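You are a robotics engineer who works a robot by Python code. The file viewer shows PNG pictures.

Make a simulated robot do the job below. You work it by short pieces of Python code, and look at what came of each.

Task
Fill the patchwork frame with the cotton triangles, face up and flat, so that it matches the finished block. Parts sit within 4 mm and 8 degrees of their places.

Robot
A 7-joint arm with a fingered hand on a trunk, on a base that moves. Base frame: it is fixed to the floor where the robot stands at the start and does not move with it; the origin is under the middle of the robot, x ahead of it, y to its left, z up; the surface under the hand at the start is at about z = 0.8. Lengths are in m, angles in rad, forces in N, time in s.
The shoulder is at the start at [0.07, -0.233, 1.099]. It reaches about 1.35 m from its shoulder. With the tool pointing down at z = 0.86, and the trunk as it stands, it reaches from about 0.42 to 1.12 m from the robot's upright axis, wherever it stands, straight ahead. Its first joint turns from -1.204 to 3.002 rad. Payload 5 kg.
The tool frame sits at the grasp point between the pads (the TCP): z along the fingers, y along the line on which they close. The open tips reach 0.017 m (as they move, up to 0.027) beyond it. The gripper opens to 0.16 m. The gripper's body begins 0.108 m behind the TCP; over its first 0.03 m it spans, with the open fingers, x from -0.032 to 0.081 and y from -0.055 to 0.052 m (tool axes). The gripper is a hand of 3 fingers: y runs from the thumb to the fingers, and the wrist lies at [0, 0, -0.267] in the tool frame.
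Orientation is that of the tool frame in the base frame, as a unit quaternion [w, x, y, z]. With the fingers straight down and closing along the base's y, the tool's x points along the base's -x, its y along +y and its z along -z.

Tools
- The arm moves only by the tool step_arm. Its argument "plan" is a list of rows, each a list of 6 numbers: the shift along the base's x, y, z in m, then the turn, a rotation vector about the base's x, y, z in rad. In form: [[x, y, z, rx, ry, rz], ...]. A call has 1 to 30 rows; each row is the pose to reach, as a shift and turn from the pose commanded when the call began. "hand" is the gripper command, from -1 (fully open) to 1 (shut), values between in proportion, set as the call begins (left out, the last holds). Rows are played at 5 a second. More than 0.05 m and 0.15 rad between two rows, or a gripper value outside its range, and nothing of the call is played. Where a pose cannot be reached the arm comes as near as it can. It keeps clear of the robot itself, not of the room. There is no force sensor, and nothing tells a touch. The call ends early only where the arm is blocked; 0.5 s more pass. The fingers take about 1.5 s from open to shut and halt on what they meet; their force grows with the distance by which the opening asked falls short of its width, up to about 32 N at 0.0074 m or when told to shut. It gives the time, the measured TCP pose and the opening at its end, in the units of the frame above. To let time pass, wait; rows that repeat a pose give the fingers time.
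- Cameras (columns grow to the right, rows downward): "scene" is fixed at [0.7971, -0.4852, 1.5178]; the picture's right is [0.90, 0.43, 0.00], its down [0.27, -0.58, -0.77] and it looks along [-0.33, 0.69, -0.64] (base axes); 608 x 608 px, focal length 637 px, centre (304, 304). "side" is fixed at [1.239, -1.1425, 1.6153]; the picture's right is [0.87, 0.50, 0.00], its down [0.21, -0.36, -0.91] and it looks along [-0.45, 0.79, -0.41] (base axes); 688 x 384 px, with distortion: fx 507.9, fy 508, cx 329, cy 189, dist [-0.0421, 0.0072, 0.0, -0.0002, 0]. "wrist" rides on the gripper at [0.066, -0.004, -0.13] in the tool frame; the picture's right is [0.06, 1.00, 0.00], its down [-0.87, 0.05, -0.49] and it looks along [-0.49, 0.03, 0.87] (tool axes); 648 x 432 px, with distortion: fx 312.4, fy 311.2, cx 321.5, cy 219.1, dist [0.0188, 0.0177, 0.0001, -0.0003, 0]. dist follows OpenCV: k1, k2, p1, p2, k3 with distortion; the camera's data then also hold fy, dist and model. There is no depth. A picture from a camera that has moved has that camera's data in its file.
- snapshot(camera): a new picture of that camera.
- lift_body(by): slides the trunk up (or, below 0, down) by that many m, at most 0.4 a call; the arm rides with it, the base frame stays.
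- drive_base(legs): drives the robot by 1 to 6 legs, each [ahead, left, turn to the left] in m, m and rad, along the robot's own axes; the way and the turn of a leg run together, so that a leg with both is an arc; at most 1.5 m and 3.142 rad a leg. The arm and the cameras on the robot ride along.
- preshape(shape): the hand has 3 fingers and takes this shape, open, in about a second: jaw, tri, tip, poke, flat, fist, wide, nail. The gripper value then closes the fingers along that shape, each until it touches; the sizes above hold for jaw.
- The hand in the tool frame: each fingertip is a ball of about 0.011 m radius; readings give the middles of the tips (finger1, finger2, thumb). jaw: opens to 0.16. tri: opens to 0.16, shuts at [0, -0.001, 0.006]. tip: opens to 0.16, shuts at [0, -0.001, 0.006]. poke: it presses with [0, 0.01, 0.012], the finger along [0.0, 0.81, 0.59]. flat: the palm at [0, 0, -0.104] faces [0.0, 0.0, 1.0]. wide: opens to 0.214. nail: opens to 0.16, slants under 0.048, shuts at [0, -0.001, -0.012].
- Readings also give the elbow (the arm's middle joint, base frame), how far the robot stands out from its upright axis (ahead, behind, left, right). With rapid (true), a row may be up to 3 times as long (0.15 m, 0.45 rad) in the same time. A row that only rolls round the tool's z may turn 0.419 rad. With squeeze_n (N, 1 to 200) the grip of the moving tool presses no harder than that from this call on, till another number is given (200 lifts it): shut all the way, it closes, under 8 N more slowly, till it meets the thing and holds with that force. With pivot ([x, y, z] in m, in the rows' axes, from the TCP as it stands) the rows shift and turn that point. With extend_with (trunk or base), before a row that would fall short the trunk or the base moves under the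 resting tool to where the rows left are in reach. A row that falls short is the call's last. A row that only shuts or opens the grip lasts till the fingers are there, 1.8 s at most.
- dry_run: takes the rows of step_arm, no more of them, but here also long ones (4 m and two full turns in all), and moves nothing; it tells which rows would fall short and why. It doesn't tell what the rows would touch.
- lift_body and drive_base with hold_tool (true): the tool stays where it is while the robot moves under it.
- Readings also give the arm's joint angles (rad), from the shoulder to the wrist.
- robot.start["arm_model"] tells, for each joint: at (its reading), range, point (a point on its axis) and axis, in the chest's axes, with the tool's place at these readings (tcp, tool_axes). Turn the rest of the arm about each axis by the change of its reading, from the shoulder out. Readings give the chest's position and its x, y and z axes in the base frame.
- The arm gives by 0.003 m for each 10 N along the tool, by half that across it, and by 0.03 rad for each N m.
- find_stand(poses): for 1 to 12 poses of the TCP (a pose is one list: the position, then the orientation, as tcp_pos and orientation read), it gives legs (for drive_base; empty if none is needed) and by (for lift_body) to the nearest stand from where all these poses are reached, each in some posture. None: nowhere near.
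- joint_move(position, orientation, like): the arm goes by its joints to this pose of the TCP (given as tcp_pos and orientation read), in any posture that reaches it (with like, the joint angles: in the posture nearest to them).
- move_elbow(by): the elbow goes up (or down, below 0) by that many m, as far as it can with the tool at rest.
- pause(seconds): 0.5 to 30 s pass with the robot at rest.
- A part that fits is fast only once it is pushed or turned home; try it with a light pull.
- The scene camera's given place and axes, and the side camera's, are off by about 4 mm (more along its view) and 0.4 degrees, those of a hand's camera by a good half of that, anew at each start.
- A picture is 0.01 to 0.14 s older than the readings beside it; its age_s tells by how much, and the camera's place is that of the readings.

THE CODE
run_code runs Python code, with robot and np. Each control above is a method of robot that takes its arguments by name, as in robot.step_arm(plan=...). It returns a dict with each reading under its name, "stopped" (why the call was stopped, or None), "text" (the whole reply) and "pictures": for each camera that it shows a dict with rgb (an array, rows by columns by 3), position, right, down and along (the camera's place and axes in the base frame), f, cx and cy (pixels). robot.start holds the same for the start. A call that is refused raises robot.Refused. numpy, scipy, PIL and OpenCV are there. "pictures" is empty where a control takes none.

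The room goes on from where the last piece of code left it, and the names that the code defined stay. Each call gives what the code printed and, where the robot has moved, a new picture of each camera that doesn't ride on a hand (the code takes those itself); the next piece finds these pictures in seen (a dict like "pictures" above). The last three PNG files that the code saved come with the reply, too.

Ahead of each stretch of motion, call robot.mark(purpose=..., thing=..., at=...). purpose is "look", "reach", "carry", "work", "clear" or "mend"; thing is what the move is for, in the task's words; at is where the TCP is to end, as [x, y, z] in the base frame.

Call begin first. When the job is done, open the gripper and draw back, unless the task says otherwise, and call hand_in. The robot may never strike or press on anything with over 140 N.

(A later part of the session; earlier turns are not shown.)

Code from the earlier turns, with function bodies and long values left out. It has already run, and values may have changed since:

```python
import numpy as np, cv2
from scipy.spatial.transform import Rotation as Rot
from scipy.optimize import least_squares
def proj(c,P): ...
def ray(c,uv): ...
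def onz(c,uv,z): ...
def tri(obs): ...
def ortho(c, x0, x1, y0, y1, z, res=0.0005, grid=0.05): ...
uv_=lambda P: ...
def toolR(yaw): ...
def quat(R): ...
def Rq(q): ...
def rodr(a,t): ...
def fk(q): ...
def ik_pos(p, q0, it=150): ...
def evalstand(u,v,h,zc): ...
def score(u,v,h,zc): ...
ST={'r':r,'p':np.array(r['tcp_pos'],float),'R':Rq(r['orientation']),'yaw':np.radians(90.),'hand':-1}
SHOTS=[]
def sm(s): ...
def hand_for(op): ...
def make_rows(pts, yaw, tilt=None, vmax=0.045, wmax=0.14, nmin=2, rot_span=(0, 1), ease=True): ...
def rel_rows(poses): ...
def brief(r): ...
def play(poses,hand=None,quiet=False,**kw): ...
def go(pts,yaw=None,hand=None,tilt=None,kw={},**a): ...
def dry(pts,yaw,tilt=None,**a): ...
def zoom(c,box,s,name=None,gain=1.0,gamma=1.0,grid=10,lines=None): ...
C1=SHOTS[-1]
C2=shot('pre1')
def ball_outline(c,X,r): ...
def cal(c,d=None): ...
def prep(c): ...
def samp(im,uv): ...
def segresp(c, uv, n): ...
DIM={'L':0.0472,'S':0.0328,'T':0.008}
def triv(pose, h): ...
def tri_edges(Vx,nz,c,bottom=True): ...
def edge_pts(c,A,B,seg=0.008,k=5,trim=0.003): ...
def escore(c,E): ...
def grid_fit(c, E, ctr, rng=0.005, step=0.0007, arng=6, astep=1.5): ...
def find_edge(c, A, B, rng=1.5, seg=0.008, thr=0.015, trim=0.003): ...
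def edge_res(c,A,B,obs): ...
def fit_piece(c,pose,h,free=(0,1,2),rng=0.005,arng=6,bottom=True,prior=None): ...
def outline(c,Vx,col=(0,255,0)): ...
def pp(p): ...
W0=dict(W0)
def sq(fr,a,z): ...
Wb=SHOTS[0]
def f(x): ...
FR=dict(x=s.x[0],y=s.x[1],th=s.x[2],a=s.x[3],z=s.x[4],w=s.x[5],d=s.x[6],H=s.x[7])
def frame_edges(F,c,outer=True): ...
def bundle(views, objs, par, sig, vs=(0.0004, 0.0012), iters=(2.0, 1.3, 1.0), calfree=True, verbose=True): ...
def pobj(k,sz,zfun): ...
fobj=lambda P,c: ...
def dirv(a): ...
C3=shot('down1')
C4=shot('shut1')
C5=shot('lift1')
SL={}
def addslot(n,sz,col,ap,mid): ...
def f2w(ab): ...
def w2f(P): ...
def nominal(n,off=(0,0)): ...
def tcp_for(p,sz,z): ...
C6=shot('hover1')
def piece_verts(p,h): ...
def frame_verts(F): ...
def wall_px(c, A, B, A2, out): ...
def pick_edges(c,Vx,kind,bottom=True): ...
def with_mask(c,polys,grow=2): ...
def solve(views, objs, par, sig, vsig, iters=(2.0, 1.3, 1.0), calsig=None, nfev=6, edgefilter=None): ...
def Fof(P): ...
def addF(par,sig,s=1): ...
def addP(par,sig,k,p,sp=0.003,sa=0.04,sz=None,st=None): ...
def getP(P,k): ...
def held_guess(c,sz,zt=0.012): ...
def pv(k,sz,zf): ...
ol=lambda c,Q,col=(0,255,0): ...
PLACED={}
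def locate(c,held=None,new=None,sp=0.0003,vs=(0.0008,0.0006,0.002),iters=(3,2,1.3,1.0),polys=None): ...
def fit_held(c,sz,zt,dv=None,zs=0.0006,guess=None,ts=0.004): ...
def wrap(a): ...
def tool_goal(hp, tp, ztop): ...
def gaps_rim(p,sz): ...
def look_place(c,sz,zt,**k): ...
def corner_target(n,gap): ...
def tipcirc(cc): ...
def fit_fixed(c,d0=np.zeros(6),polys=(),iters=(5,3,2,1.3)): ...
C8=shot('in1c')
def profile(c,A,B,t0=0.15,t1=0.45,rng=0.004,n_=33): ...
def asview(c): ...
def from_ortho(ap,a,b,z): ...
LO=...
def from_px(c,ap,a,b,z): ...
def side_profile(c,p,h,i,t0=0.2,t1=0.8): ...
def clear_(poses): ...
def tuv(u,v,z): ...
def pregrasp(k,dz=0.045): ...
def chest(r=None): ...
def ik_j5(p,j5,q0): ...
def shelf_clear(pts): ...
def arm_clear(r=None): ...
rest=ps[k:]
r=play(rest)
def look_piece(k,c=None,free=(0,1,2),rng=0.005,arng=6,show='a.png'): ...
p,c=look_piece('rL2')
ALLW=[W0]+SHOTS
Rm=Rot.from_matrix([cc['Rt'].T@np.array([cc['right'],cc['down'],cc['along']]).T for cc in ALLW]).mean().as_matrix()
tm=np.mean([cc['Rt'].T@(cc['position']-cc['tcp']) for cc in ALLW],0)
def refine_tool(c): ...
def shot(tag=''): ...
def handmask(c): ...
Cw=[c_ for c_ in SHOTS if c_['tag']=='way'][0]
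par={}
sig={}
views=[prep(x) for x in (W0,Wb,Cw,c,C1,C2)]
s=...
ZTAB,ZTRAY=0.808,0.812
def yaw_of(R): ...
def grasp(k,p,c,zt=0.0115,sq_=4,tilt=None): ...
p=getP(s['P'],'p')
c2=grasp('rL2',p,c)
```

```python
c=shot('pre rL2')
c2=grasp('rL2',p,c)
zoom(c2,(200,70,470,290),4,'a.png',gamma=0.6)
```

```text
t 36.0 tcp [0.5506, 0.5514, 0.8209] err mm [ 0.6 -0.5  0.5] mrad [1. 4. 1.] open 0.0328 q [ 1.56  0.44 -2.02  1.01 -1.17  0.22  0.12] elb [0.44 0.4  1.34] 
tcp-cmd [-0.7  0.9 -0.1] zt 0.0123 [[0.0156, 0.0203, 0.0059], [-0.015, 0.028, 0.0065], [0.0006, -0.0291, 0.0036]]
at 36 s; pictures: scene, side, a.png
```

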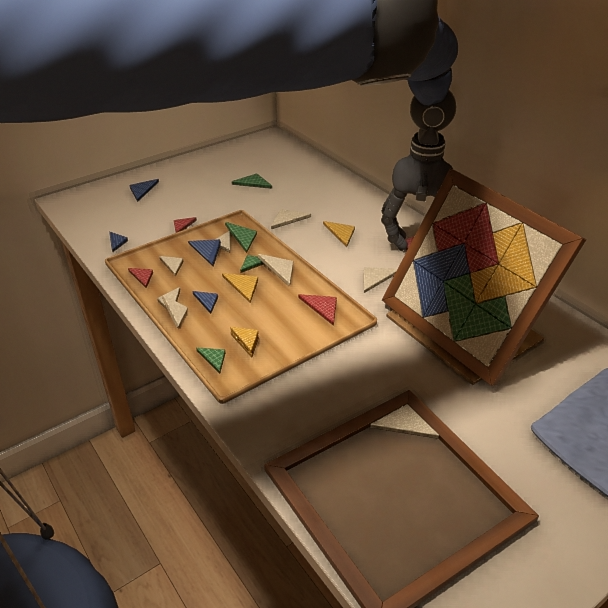

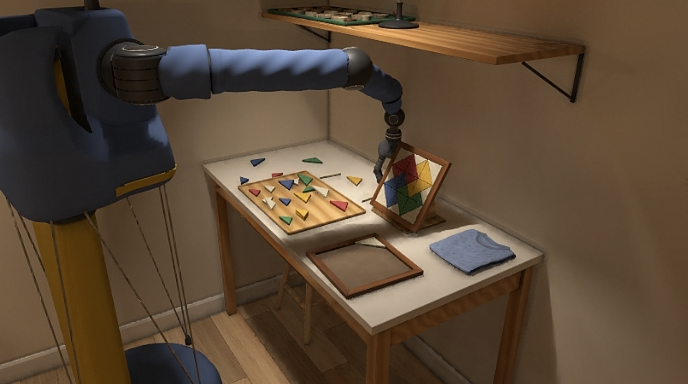

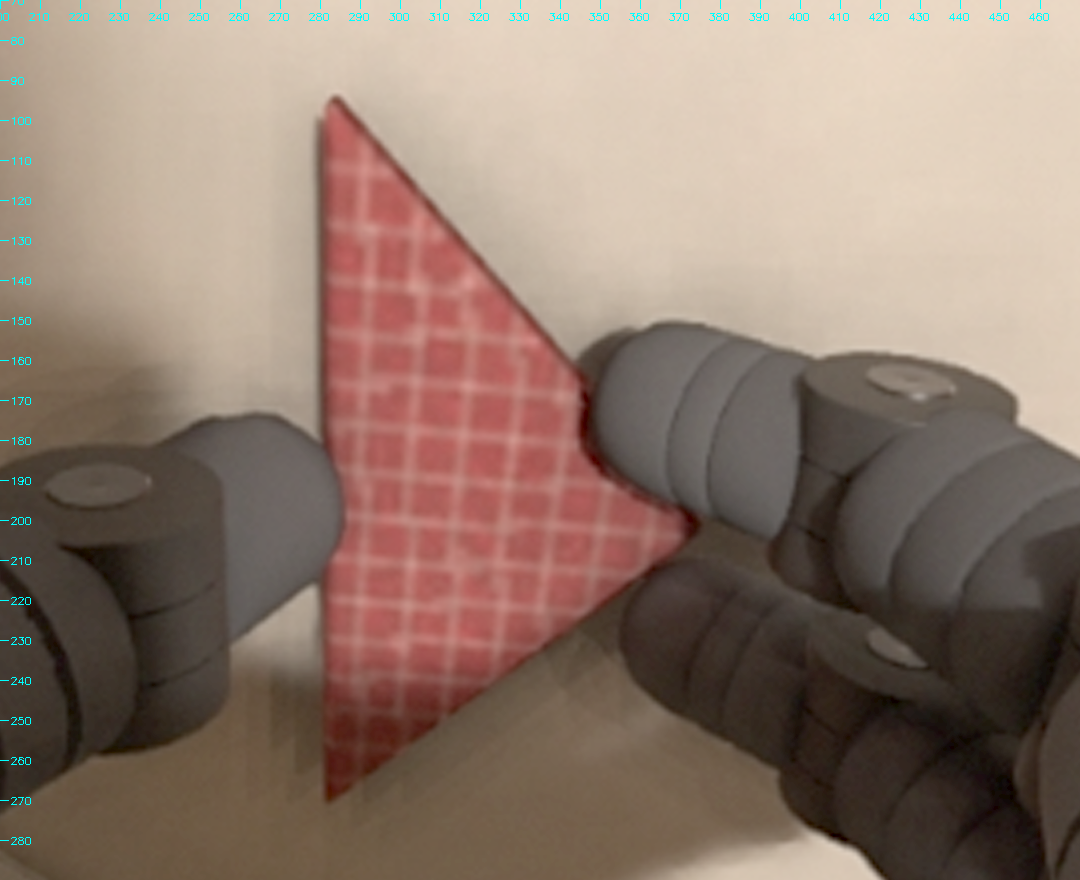

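```python
def contacts(c,hp,sz,tips=None):
    Vt=(triv(hp,DIM[sz])[0]-c['tcp'])@c['Rt'];out=[]
    for t,r_ in zip(c['tips'] if tips is None else tips,(0.0102,0.0102,0.0117)):
        d=min(np.linalg.norm(Vt[i]+(Vt[(i+1)%3]-Vt[i])*np.clip((t-Vt[i])@(Vt[(i+1)%3]-Vt[i])/np.sum((Vt[(i+1)%3]-Vt[i])**2),0,1)-t) for i in range(3));out.append(round((d-r_)*1e3,1))
    return np.round(Vt*1e3,1).tolist(),out
hp,inf=fit_held(c2,'L',0.0123);print(pp(hp),inf['n'],inf['rms'],contacts(c2,hp,'L'))
for cc in (C4,C5,C6,C8):
    h_,inf=fit_held(cc,'L',0.0114);print(cc['tag'],contacts(cc,h_,'L'))
zoom(c2,(320,140,420,260),9,'a.png',gamma=0.5,lines=[(ball_outline(c2,c2['tcp']+c2['Rt']@t,r_),(0,255,0)) for t,r_ in zip(c2['tips'],(0.0102,0.0102,0.0117))])
```

```text
[0.5690 0.5561 -169.9 deg z 0.8075 tilt 0.0 0.0] [4, 7, 6] 0.19 ([[0.3, 28.6, 12.9], [49.0, -19.9, 12.7], [-48.2, -20.1, 12.8]], [np.float64(-1.7), np.float64(2.0), np.float64(1.2)])
shut1 ([[2.2, 30.4, 11.9], [50.6, -18.3, 11.8], [-46.6, -18.0, 12.1]], [np.float64(-2.1), np.float64(0.7), np.float64(0.8)])
lift1 ([[0.8, 30.5, 13.3], [49.0, -18.5, 13.3], [-48.2, -17.8, 13.3]], [np.float64(0.8), np.float64(1.4), np.float64(0.5)])
hover1 ([[1.6, 30.5, 10.9], [50.1, -18.1, 11.1], [-47.1, -18.0, 10.8]], [np.float64(-2.1), np.float64(0.7), np.float64(-0.8)])
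in1c ([[1.3, 30.2, 11.4], [49.8, -18.5, 11.7], [-47.4, -18.4, 11.2]], [np.float64(-1.2), np.float64(0.1), np.float64(-0.4)])
at 36 s; pictures: a.png
```

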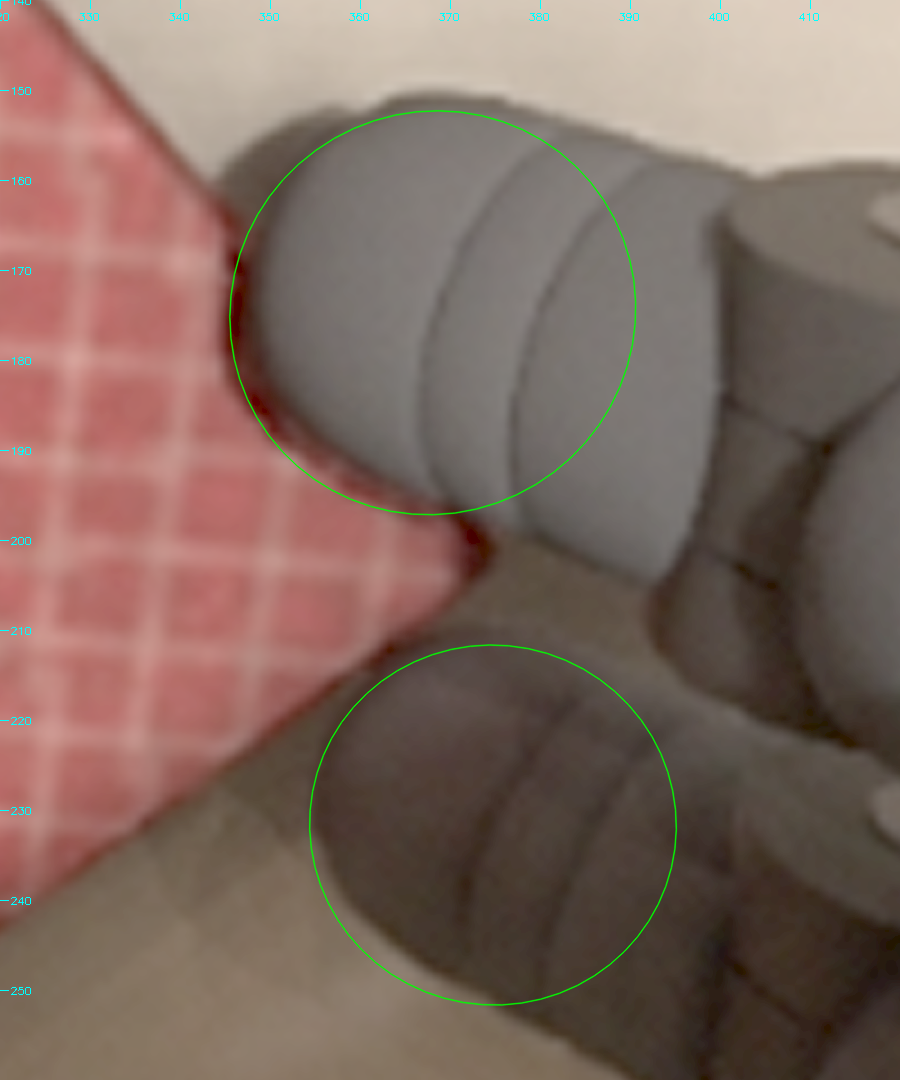

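```python
robot.mark(purpose='carry',thing='large red triangle',at=[0.682,0.077,0.832])
r=go([ST['p']+[0,0,0.02]],vmax=0.008);print(r['fingertips'])
c3=shot('lift rL2');hp,inf=fit_held(c3,'L',0.0123);print(pp(hp),inf['n'],inf['rms'],inf['mean'],contacts(c3,hp,'L'),np.round((c3['tcp']-ST['p'])*1e3,1))
zoom(c3,(200,70,470,290),4,'a.png',gamma=0.6)
```

```text
t 37.5 tcp [0.5497, 0.5532, 0.8391] err mm [-0.3  1.3 -1.3] mrad [1. 4. 1.] open 0.0042 q [ 1.58  0.45 -2.01  1.02 -1.19  0.23  0.13] elb [0.44 0.39 1.35] 
[[0.0151, 0.009, 0.0071], [-0.0148, 0.0137, 0.0072], [-0.0008, -0.0167, 0.0055]]
[0.5687 0.5537 -169.7 deg z 0.8273 tilt 0.0 0.0] [4, 4, 1] 0.04 [0.01, 0.02, 0.06] ([[3.7, 29.7, 12.7], [52.3, -18.9, 12.5], [-44.9, -18.8, 12.5]], [np.float64(-1.6), np.float64(-4.5), np.float64(-4.4)]) [-0.5  2.  -0.6]
at 37 s; pictures: scene, side, a.png
```

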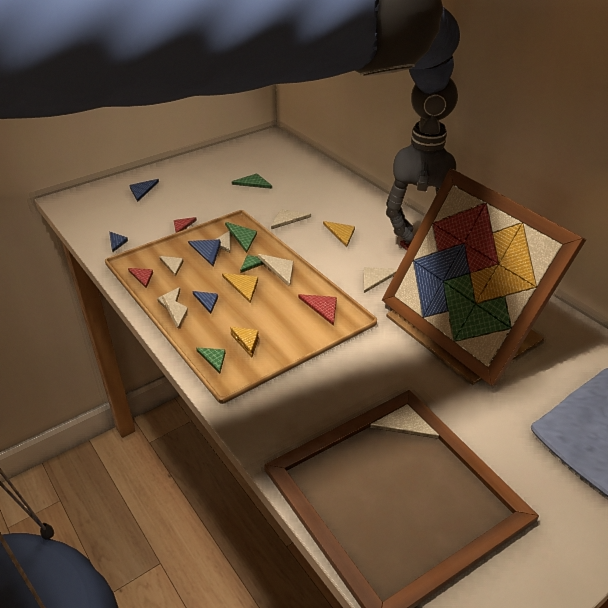

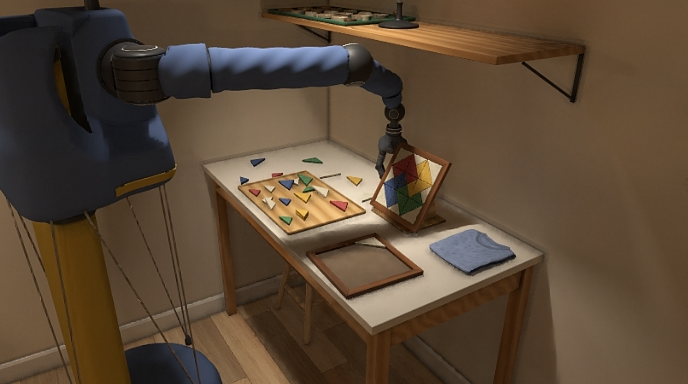

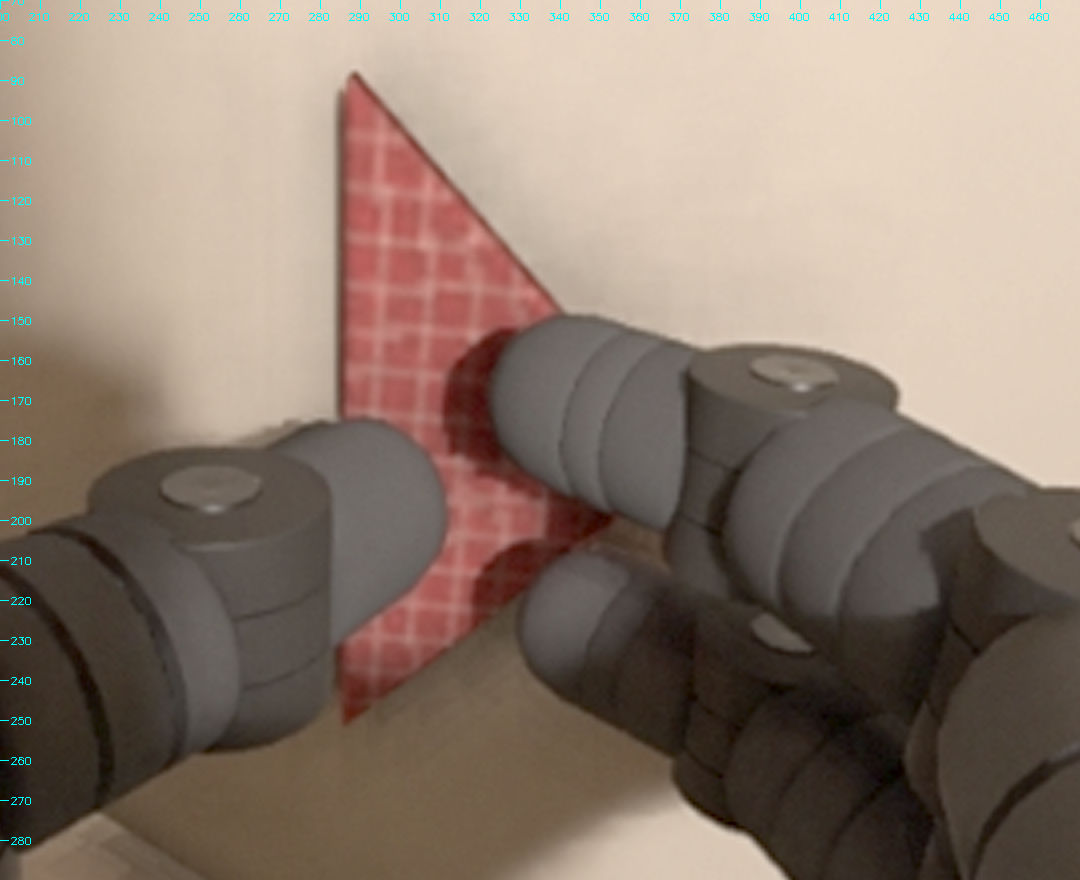

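```python
robot.mark(purpose='mend',thing='large red triangle',at=[0.550,0.553,0.818])
LO['rL2']=p.copy();p,_=look_piece('rL2',c3,show=None,rng=0.003,arng=3)
off=np.array([0.0,0.0014,-0.0008])
g=tcp_for(p,'L',ZTAB+0.0095)-off+toolR(p[2])[:,0]*(-0.0010)
ps=[(ST['p']*0.5+np.r_[g[:2],ST['p'][2]]*0.5,ST['R'],ST['yaw']),(np.r_[g[:2],ST['p'][2]],ST['R'],ST['yaw'])]
ps+=[(np.r_[g[:2],z],ST['R'],ST['yaw']) for z in (ST['p'][2]-0.002,g[2]+0.010,g[2]+0.003,g[2])]
r=play(ps,hand=hand_for(0.046));print(r['fingertips'])
c4=shot('down rL2');print('tcp-cmd',np.round((c4['tcp']-ST['p'])*1e3,1),'tcp over table %.4f'%(c4['tcp'][2]-0.800))
p4,inf=fit_piece(c4,p,DIM['L'],free=(0,1,2,3),rng=0.003,arng=3);print(pp(p4),inf['rms'],contacts(c4,p4,'L'))
zoom(c4,(200,70,470,290),4,'a.png',gamma=0.6,lines=[(ball_outline(c4,c4['tcp']+c4['Rt']@t,r_),(0,255,0)) for t,r_ in zip(c4['tips'],(0.0102,0.0102,0.0117))])
```

```text
rL2 [0.5694 0.5562 -169.9 deg z 0.8080 tilt 0.0 0.0] -> [0.5701 0.5561 -169.7 deg z 0.8080 tilt 0.0 0.0] [4, 5, 0] 0.03 [-0.0, -0.0, None]
t 39.6 tcp [0.5511, 0.5533, 0.8187] err mm [-0.3  1.   0.4] mrad [-0.  3.  1.] open 0.0454 q [ 1.55  0.44 -2.01  1.   -1.17  0.22  0.12] elb [0.44 0.4  1.33] 
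[[0.0149, 0.0329, 0.0063], [-0.0154, 0.0329, 0.0068], [0.0001, -0.0345, 0.0053]]
tcp-cmd [-1.7  1.9  1.4] tcp over table 0.0197
[0.5673 0.5588 -169.8 deg z 0.8061 tilt 0.0 0.0] 0.18 ([[-1.4, 30.3, 13.8], [47.2, -18.3, 13.5], [-50.0, -18.2, 13.6]], [np.float64(5.0), np.float64(3.4), np.float64(6.5)])
at 40 s; pictures: scene, side, a.png
```

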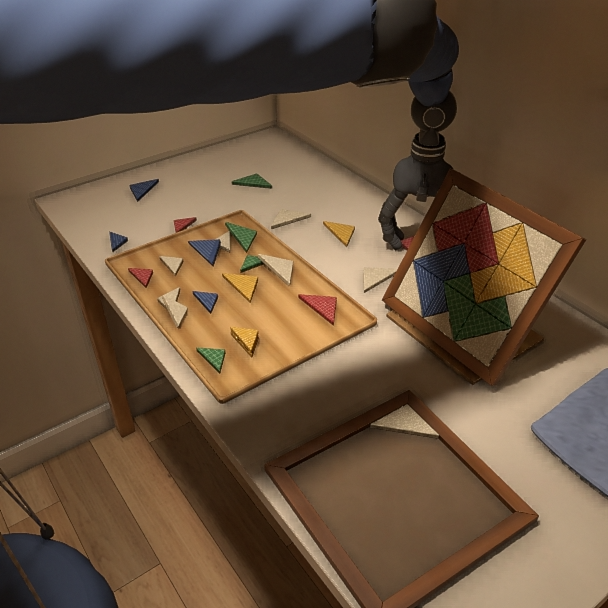

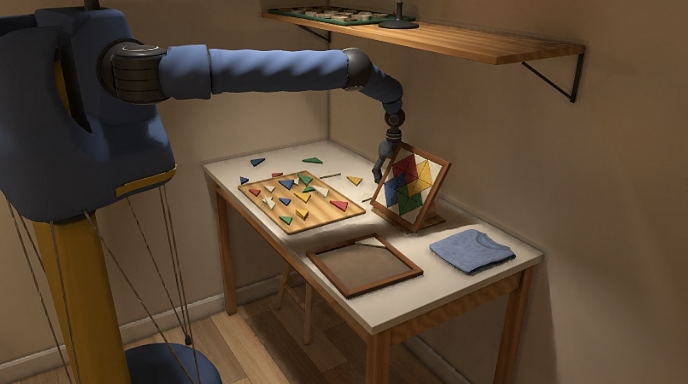

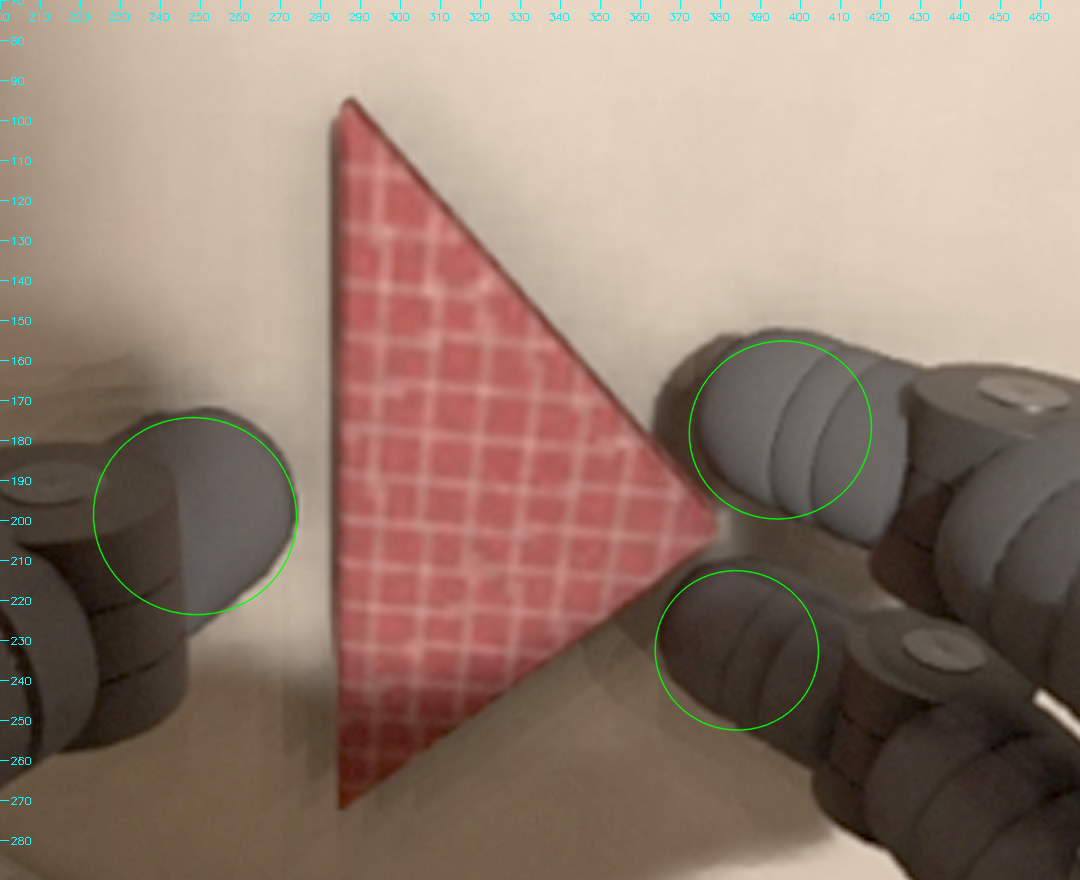

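```python
def tex_align(cref,cc,p,h,inset=0.003):
    # camera shift (base axes) and yaw of cc that best matches the piece's top texture seen in cref
    Vx,_=triv(p,h);ctr=(Vx[0]*np.sqrt(2)+Vx[1]+Vx[2])/(2+np.sqrt(2));Vi=ctr+(Vx-ctr)*(1-inset/(h*0.414))
    g=np.random.default_rng(0).dirichlet([1,1,1],6000);Q=g@Vi
    def hp_(c): 
        I=c['rgb'].astype(np.float32).mean(2)+5;return np.log(cv2.GaussianBlur(I,(0,0),0.8))-np.log(cv2.GaussianBlur(I,(0,0),3))
    a,b=prep(cref),prep(cc);A,B=hp_(a),hp_(b);ua=proj(a,Q);ub=proj(b,Q)
    ma=cv2.dilate(a['mask'],np.ones((13,13)));mb=cv2.dilate(b['mask'],np.ones((13,13)))
    ok=(samp(ma,ua)<.01)&(samp(mb,ub)<.01);Q=Q[ok];va=samp(A,ua[ok])
    def f(x): return samp(B,proj(b,(Q-ctr)@rodr([0,0,1.],x[3]).T+ctr-x[:3]))-va
    best=None
    for dx in (-.0012,0,.0012):
        for dy in (-.0012,0,.0012):
            s=least_squares(f,[dx,dy,0,0],x_scale=[1e-3,1e-3,1e-3,1e-2],diff_step=None,loss='soft_l1',f_scale=0.03)
            if best is None or s.cost<best.cost: best=s
    return best.x,best.cost
for cc in (c,c2,c3,c4):
    x,cost=tex_align(c,cc,p,DIM['L']);print(cc['tag'],'cmd',cc['cmd'],'true-cmd mm',np.round((cc['tcp']+x[:3]-cc['cmd'])*1e3,2),round(cost,2))
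pc=np.array([0.4163,0.2172,np.radians(62.6),0.812,0,0])
for cc,cz in ((C2,0.8608),(C3,0.8230),(C4,0.8230)):
    x,cost=tex_align(C2,cc,pc,DIM['L']);print(cc['tag'],'true z-cmd mm',np.round((cc['tcp'][2]+x[2]-cz)*1e3,2),round(cost,2))
```

```text
pre rL2 cmd [0.5504 0.553  0.8445] true-cmd mm [ 1.07  1.22 -1.13] 0.0
shut rL2 cmd [0.55   0.5519 0.8204] true-cmd mm [ 0.36  0.84 -0.45] 0.71
lift rL2 cmd [0.55   0.5519 0.8404] true-cmd mm [ 0.73  1.11 -1.19] 0.3
down rL2 cmd [0.5514 0.5523 0.8183] true-cmd mm [ 0.74  1.07 -0.12] 1.82
pre1 true z-cmd mm -0.05 0.0
down1 true z-cmd mm 0.28 2.08
shut1 true z-cmd mm 0.57 2.15
at 40 s; pictures: none, as the robot has not moved
```

```python
def on_toolx(c,uv,x):
    pc,v=ray(c,[uv]);pt=c['Rt'].T@(pc-c['tcp']);vt=v[0]@c['Rt'];return pt+vt*(x-pt[0])/vt[0]
for nm,cc,f1,th in [('160',Wb,(552,178),(100,185)),('72',C1,(485,171.5),(183,190)),('52',C2,(462.5,169),(205.5,190.5)),('45',c4,(456,168),(212,190.5)),('32',C5,(440,166.5),(229.5,191)),('4',c3,(398.5,163),(252.5,191.5))]:
    a=on_toolx(cc,f1,0.015+0.0115);b=on_toolx(cc,th,0.0135);t=cc['tips']
    print(nm,'finger DIP',np.round(a*1e3,1),'tip',t[0]*1e3,'slant %.0f'%np.degrees(np.arctan2(a[1]-t[0][1],t[0][2]-a[2])),'len %.1f'%(np.hypot(a[1]-t[0][1],t[0][2]-a[2])*1e3),'| thumb',np.round(b*1e3,1),t[2]*1e3,'slant %.0f'%np.degrees(np.arctan2(t[2][1]-b[1],t[2][2]-b[2])))
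zoom(seen['scene'],(365,170,435,260),11,'a.png',gamma=0.5);zoom(seen['side'],(365,130,415,195),14,'b.png',gamma=0.5)
```

```text
160 finger DIP [ 26.5  87.2 -15. ] tip [15.5 90.6  6.7] slant -9 len 22.0 | thumb [ 13.5 -85.8 -16.9] [  0.4 -91.8   5.1] slant -15
72 finger DIP [ 26.5  63.  -11.6] tip [14.5 46.   5.8] slant 44 len 24.3 | thumb [ 13.5 -54.9 -17. ] [ -0.4 -49.5   5. ] slant 14
52 finger DIP [ 26.5  54.7 -10.1] tip [15.1 37.2  6.4] slant 47 len 24.0 | thumb [ 13.5 -46.5 -16.2] [  0.4 -37.8   5.2] slant 22
45 finger DIP [26.5 52.4 -9.3] tip [14.9 32.9  6.3] slant 51 len 25.0 | thumb [ 13.5 -44.1 -15.9] [  0.1 -34.5   5.3] slant 24
32 finger DIP [26.5 46.2 -8.6] tip [15.1 27.2  5.6] slant 53 len 23.7 | thumb [ 13.5 -37.4 -15.4] [  0.  -27.4   5.3] slant 26
4 finger DIP [26.5 29.6 -7.2] tip [15.1  9.   7.1] slant 55 len 25.1 | thumb [ 13.5 -28.5 -14.6] [ -0.8 -16.7   5.5] slant 30
at 40 s; pictures: a.png, b.png
```

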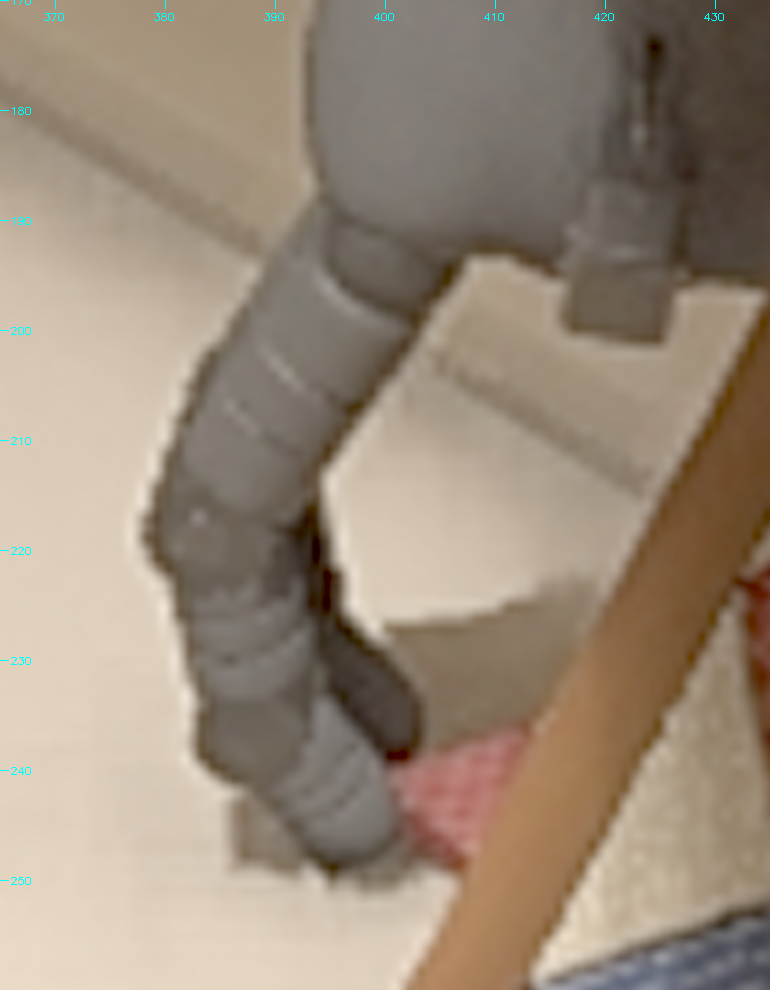

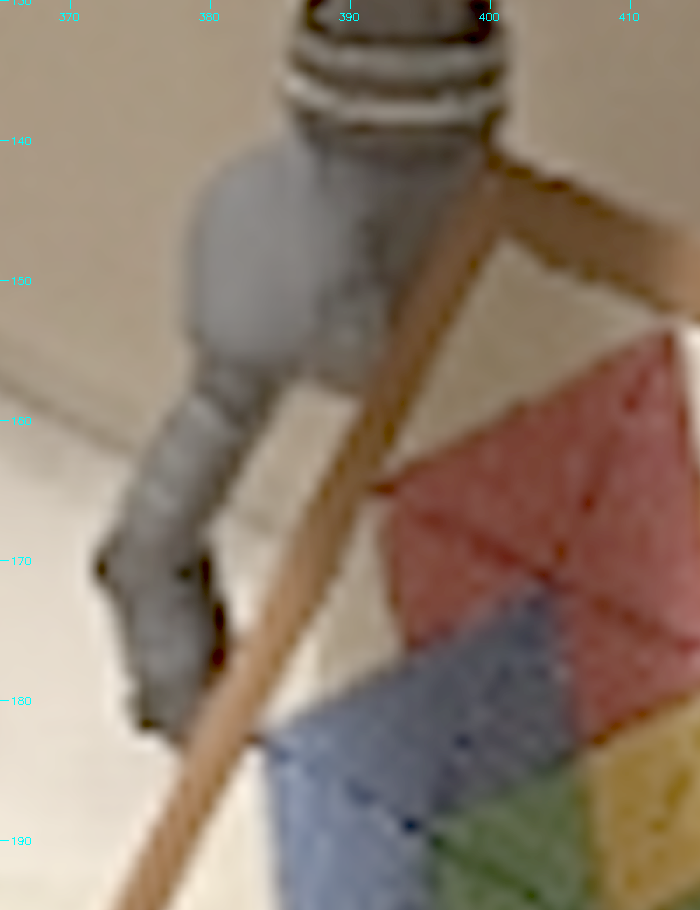

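```python
r=go([ST['p']],hand=1,nmin=1,kw=dict(squeeze_n=9));print(r['fingertips'])
c5=shot('shut rL2 b');x,cost=tex_align(c,c5,p,DIM['L']);print('true-cmd',np.round((c5['tcp']+x[:3]-c5['cmd'])*1e3,2),np.degrees(x[3]))
zoom(c5,(200,70,470,290),4,'a.png',gamma=0.6)
```

```text
t 40.7 tcp [0.551, 0.5533, 0.8189] err mm [-0.4  1.   0.6] mrad [-1.  6.  1.] open 0.0325 q [ 1.55  0.44 -2.01  1.   -1.17  0.22  0.12] elb [0.44 0.4  1.33] 
[[0.0154, 0.0225, 0.0052], [-0.0156, 0.0268, 0.0063], [-0.0003, -0.0311, 0.0045]]
true-cmd [-1.89  1.19  0.17] 1.1024480370861118
at 41 s; pictures: scene, side, a.png
```

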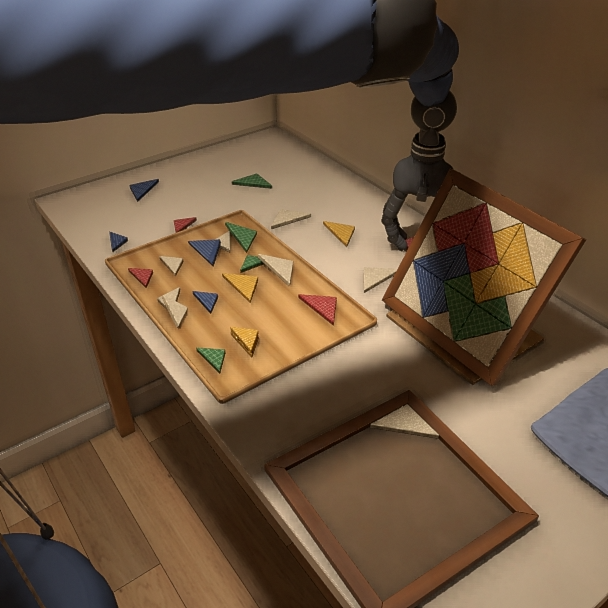

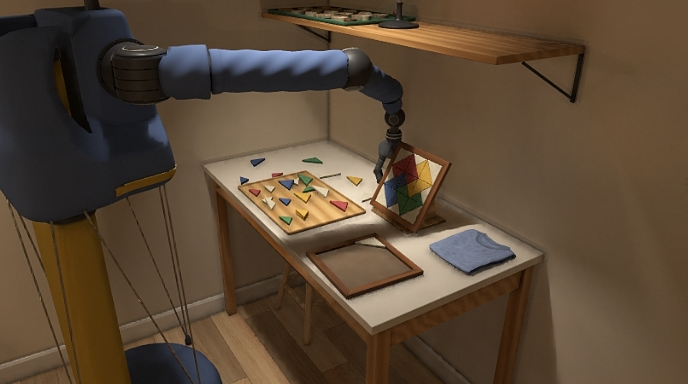

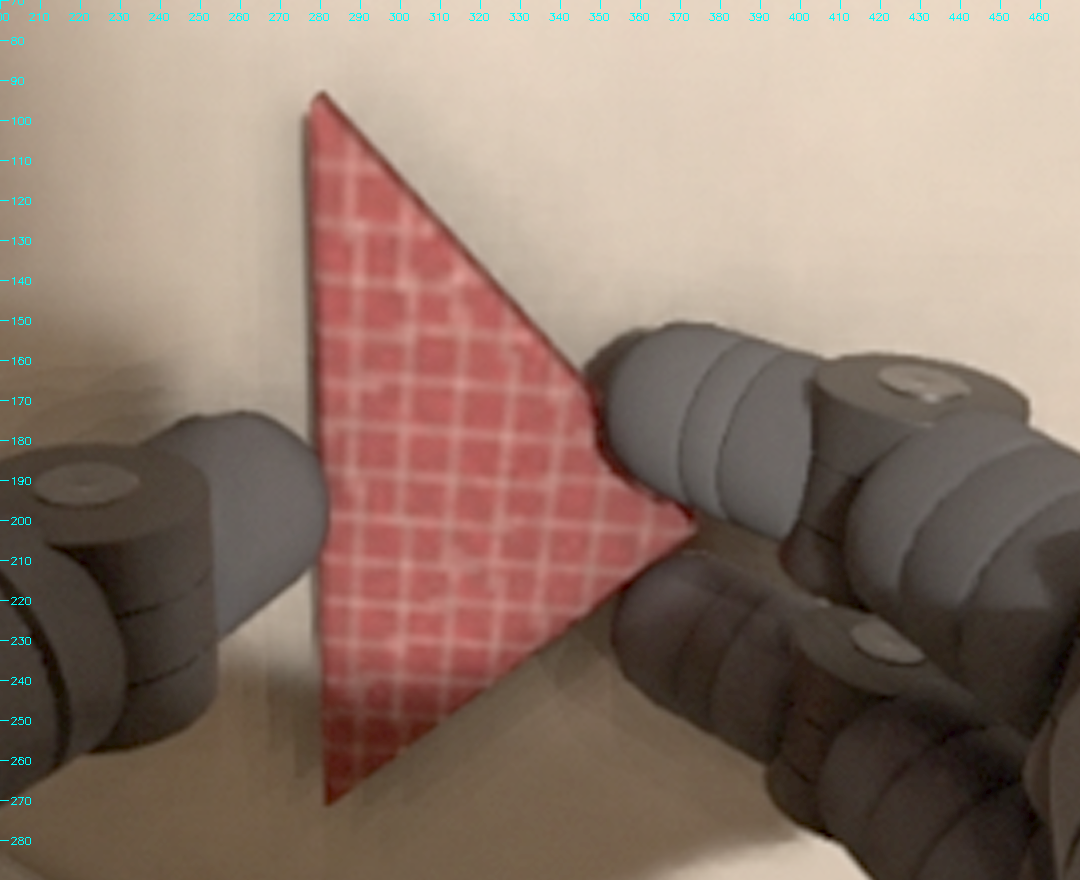

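```python
p0=ST['p'].copy()
r=play([(p0+[0,0,z],ST['R'],ST['yaw']) for z in (0.0008,0.0015)],hand=1);print(r['fingertips'])
c6=shot('ease rL2');x,cost=tex_align(c,c6,p,DIM['L']);print('true-cmd',np.round((c6['tcp']+x[:3]-c6['cmd'])*1e3,2),np.degrees(x[3]))
zoom(c6,(200,70,470,290),4,'a.png',gamma=0.6)
```

```text
t 41.5 tcp [0.5515, 0.5525, 0.8192] err mm [ 0.1  0.2 -0.6] mrad [1. 4. 1.] open 0.0302 q [ 1.55  0.44 -2.01  1.   -1.17  0.22  0.12] elb [0.44 0.4  1.33] 
[[0.0154, 0.0225, 0.0052], [-0.0148, 0.0264, 0.0064], [0.001, -0.0288, 0.0052]]
true-cmd [-1.18  1.43 -1.05] 0.7693791064233968
at 42 s; pictures: scene, side, a.png
```

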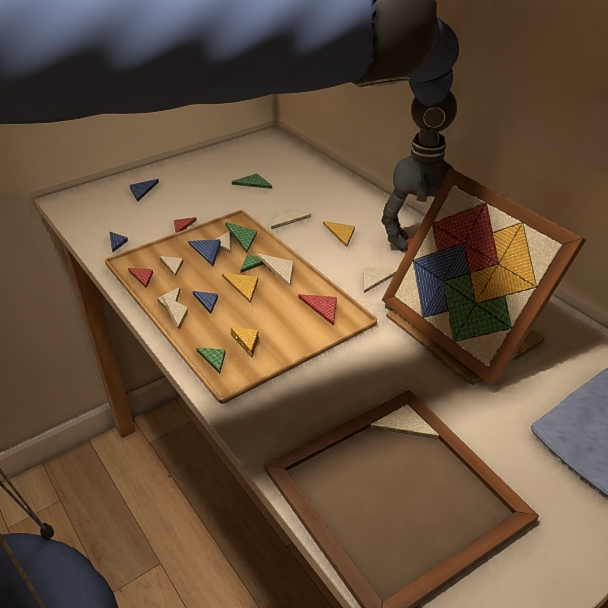

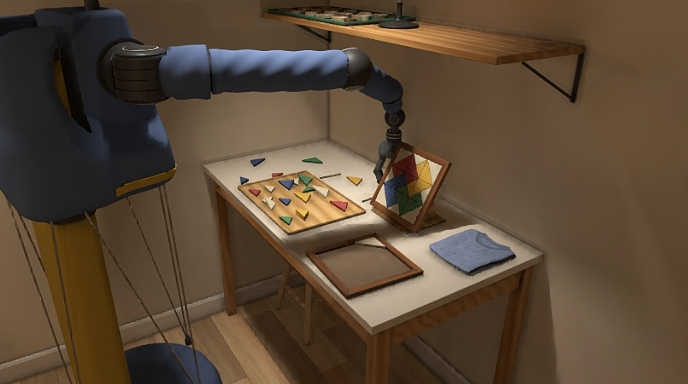

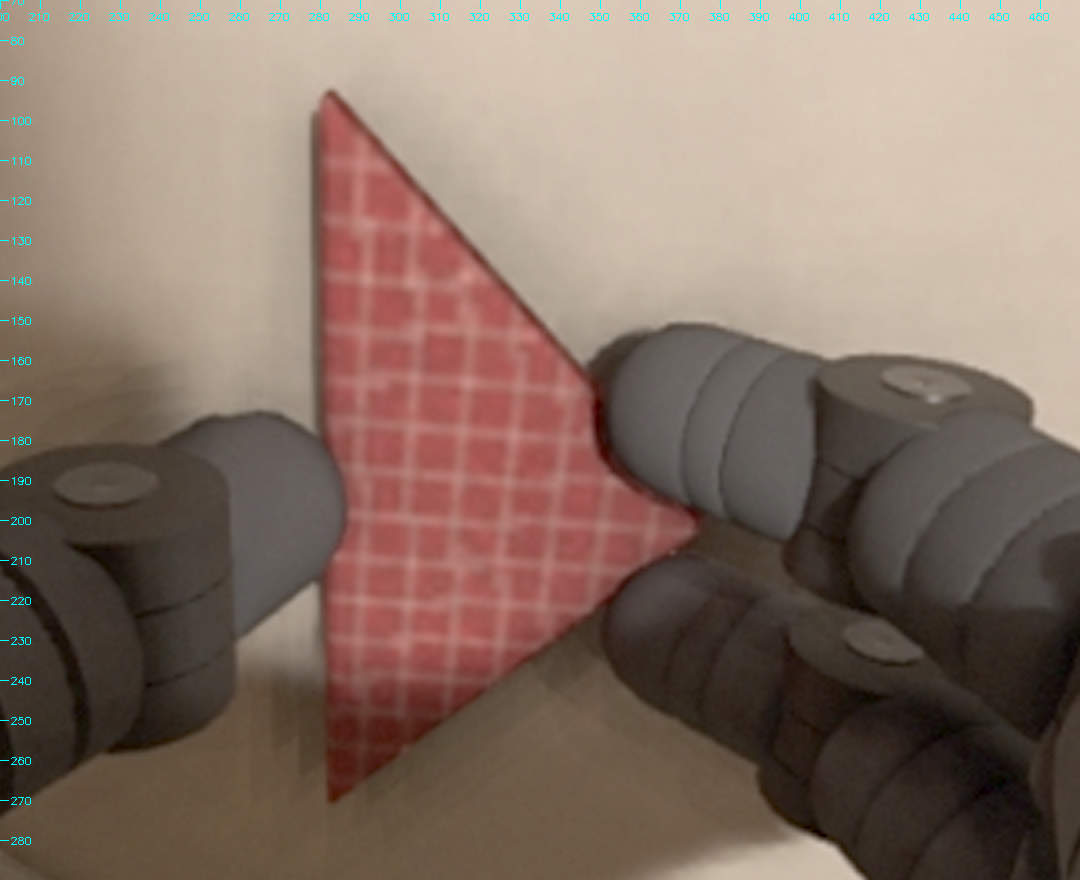

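```python
p0=ST['p'].copy()
r=play([(p0+[0,0,z],ST['R'],ST['yaw']) for z in (0.001,0.004,0.010,0.018)],hand=1,squeeze_n=5);print(r['fingertips'])
c7=shot('lift rL2 b')
zoom(c7,(200,70,470,290),4,'a.png',gamma=0.6)
```

```text
t 43.5 tcp [0.5513, 0.5524, 0.839] err mm [-0.1  0.1  1.2] mrad [1. 4. 1.] open 0.0297 q [ 1.57  0.45 -2.02  1.02 -1.18  0.23  0.12] elb [0.44 0.4  1.35] 
[[0.0154, 0.0225, 0.0052], [-0.0148, 0.0264, 0.0064], [0.001, -0.0288, 0.0052]]
at 43 s; pictures: scene, side, a.png
```

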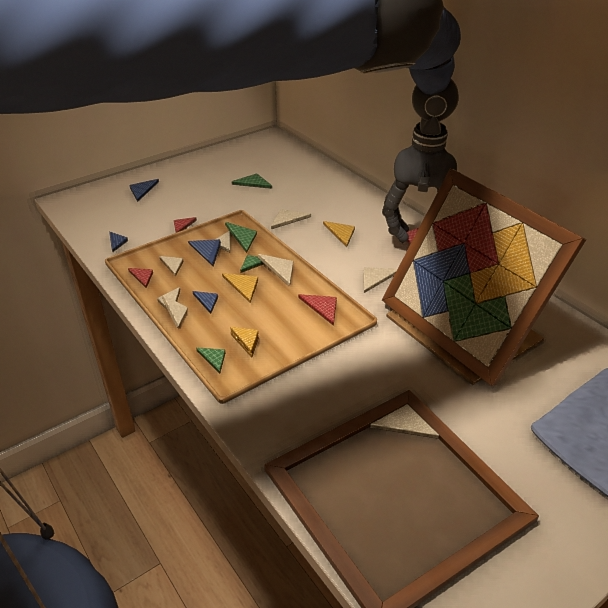

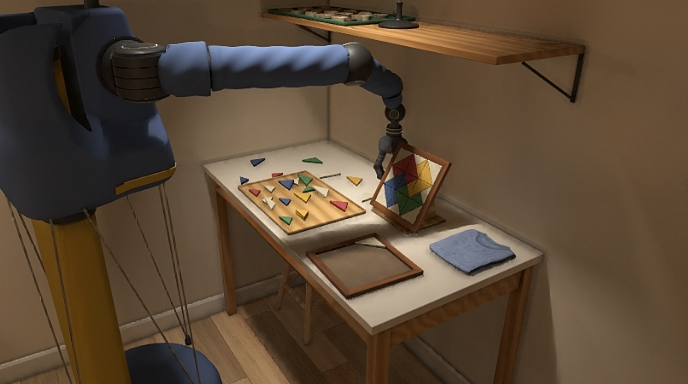

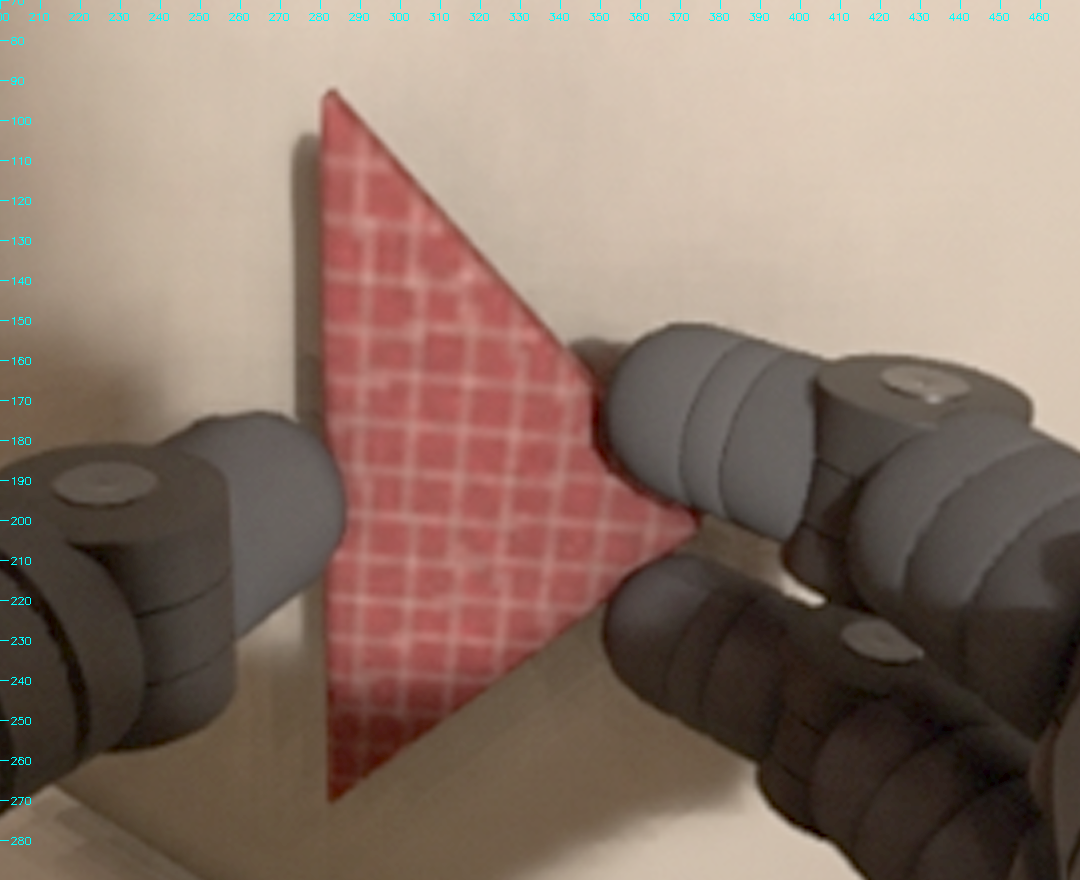

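```python
LO.pop('rL2')
def beside(n,other,gap):
    # corner colour piece: long side against the cream piece's long side, centred on the frame's diagonal
    t=nominal(n);o=PLACED[other];Vo=triv(o,DIM['L'])[0];d=dirv(t[2]);t[2]=t[2]+0.5*wrap(o[2]+np.pi-t[2])
    s_=max((Vo[1]-t[[0,1,3]])@dirv(t[2]),(Vo[2]-t[[0,1,3]])@dirv(t[2]))+gap;t[:2]+=d[:2]*s_;return t
robot.mark(purpose='carry',thing='large red triangle',at=[0.682,0.077,0.834])
tp=beside('rTL','cTL',0.0008);print(pp(tp),pp(nominal('rTL')))
g=tcp_for(tp,'L',0.8395);yw=tp[2]%(2*np.pi)
ps=make_rows([ST['p']+[0,0,0.015],tuv(0.16,0.6,0.855),tuv(0.15,0.36,0.865),tuv(0.35,0.33,0.865),g+[0,0,0.03],g],yw,rot_span=(0.35,0.95));print(len(ps),clear_(ps))
r=play(ps);c=shot('hover rTL');print('tcp-cmd',np.round((c['tcp']-ST['p'])*1e3,1))
s,hp=look_place(c,'L',0.0120)
def show_place(c,s,extra=(),name='a.png',box=(170,40,480,320),sc_=4):
    cc=s['cs'][0];Vf=frame_verts(FR);L=[ol(cc,Vf[:4]),ol(cc,Vf[8:12])]+[ol(cc,triv(getP(s['P'],k),DIM[SL[k]['sz']])[0],(0,255,255)) for k in PLACED]+[ol(cc,triv(p,DIM[z])[0],(255,0,255)) for p,z in extra]
    L=[(uv[(np.abs(uv)<3000).all(1)],col) for uv,col in L];zoom(c,box,sc_,name,gamma=0.6,grid=50,lines=[l for l in L if len(l[0])>1])
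show_place(c,s,[(hp,'L')],box=(100,0,560,432),sc_=3)
```

```text
[0.6773 0.0952 -77.1 deg z 0.8125 tilt 0.0 0.0] [0.6771 0.0961 -77.4 deg z 0.8125 tilt 0.0 0.0]
20 (np.float64(0.029), np.float64(0.06))
t 48.4 tcp [0.6812, 0.0769, 0.8388] err mm [-0.3  0.1 -0.7] mrad [ 2.  4. -1.] open 0.0001 q [ 1.76  1.34 -2.17  1.97 -1.17 -0.12 -1.52] elb [0.83 0.1  1.37] 
tcp-cmd [ 0.1 -0.5 -0.4]
view [-0.2  2.1  0.2 -1.9 -1.6 -0.3] rms 0.38 held [0.6756 0.0934 -76.7 deg z 0.8271 tilt 0.0 0.0] [2, 4, 0] 0.27 [0.02, 0.0, None] zt 0.0119
at 48 s; pictures: scene, side, a.png
```

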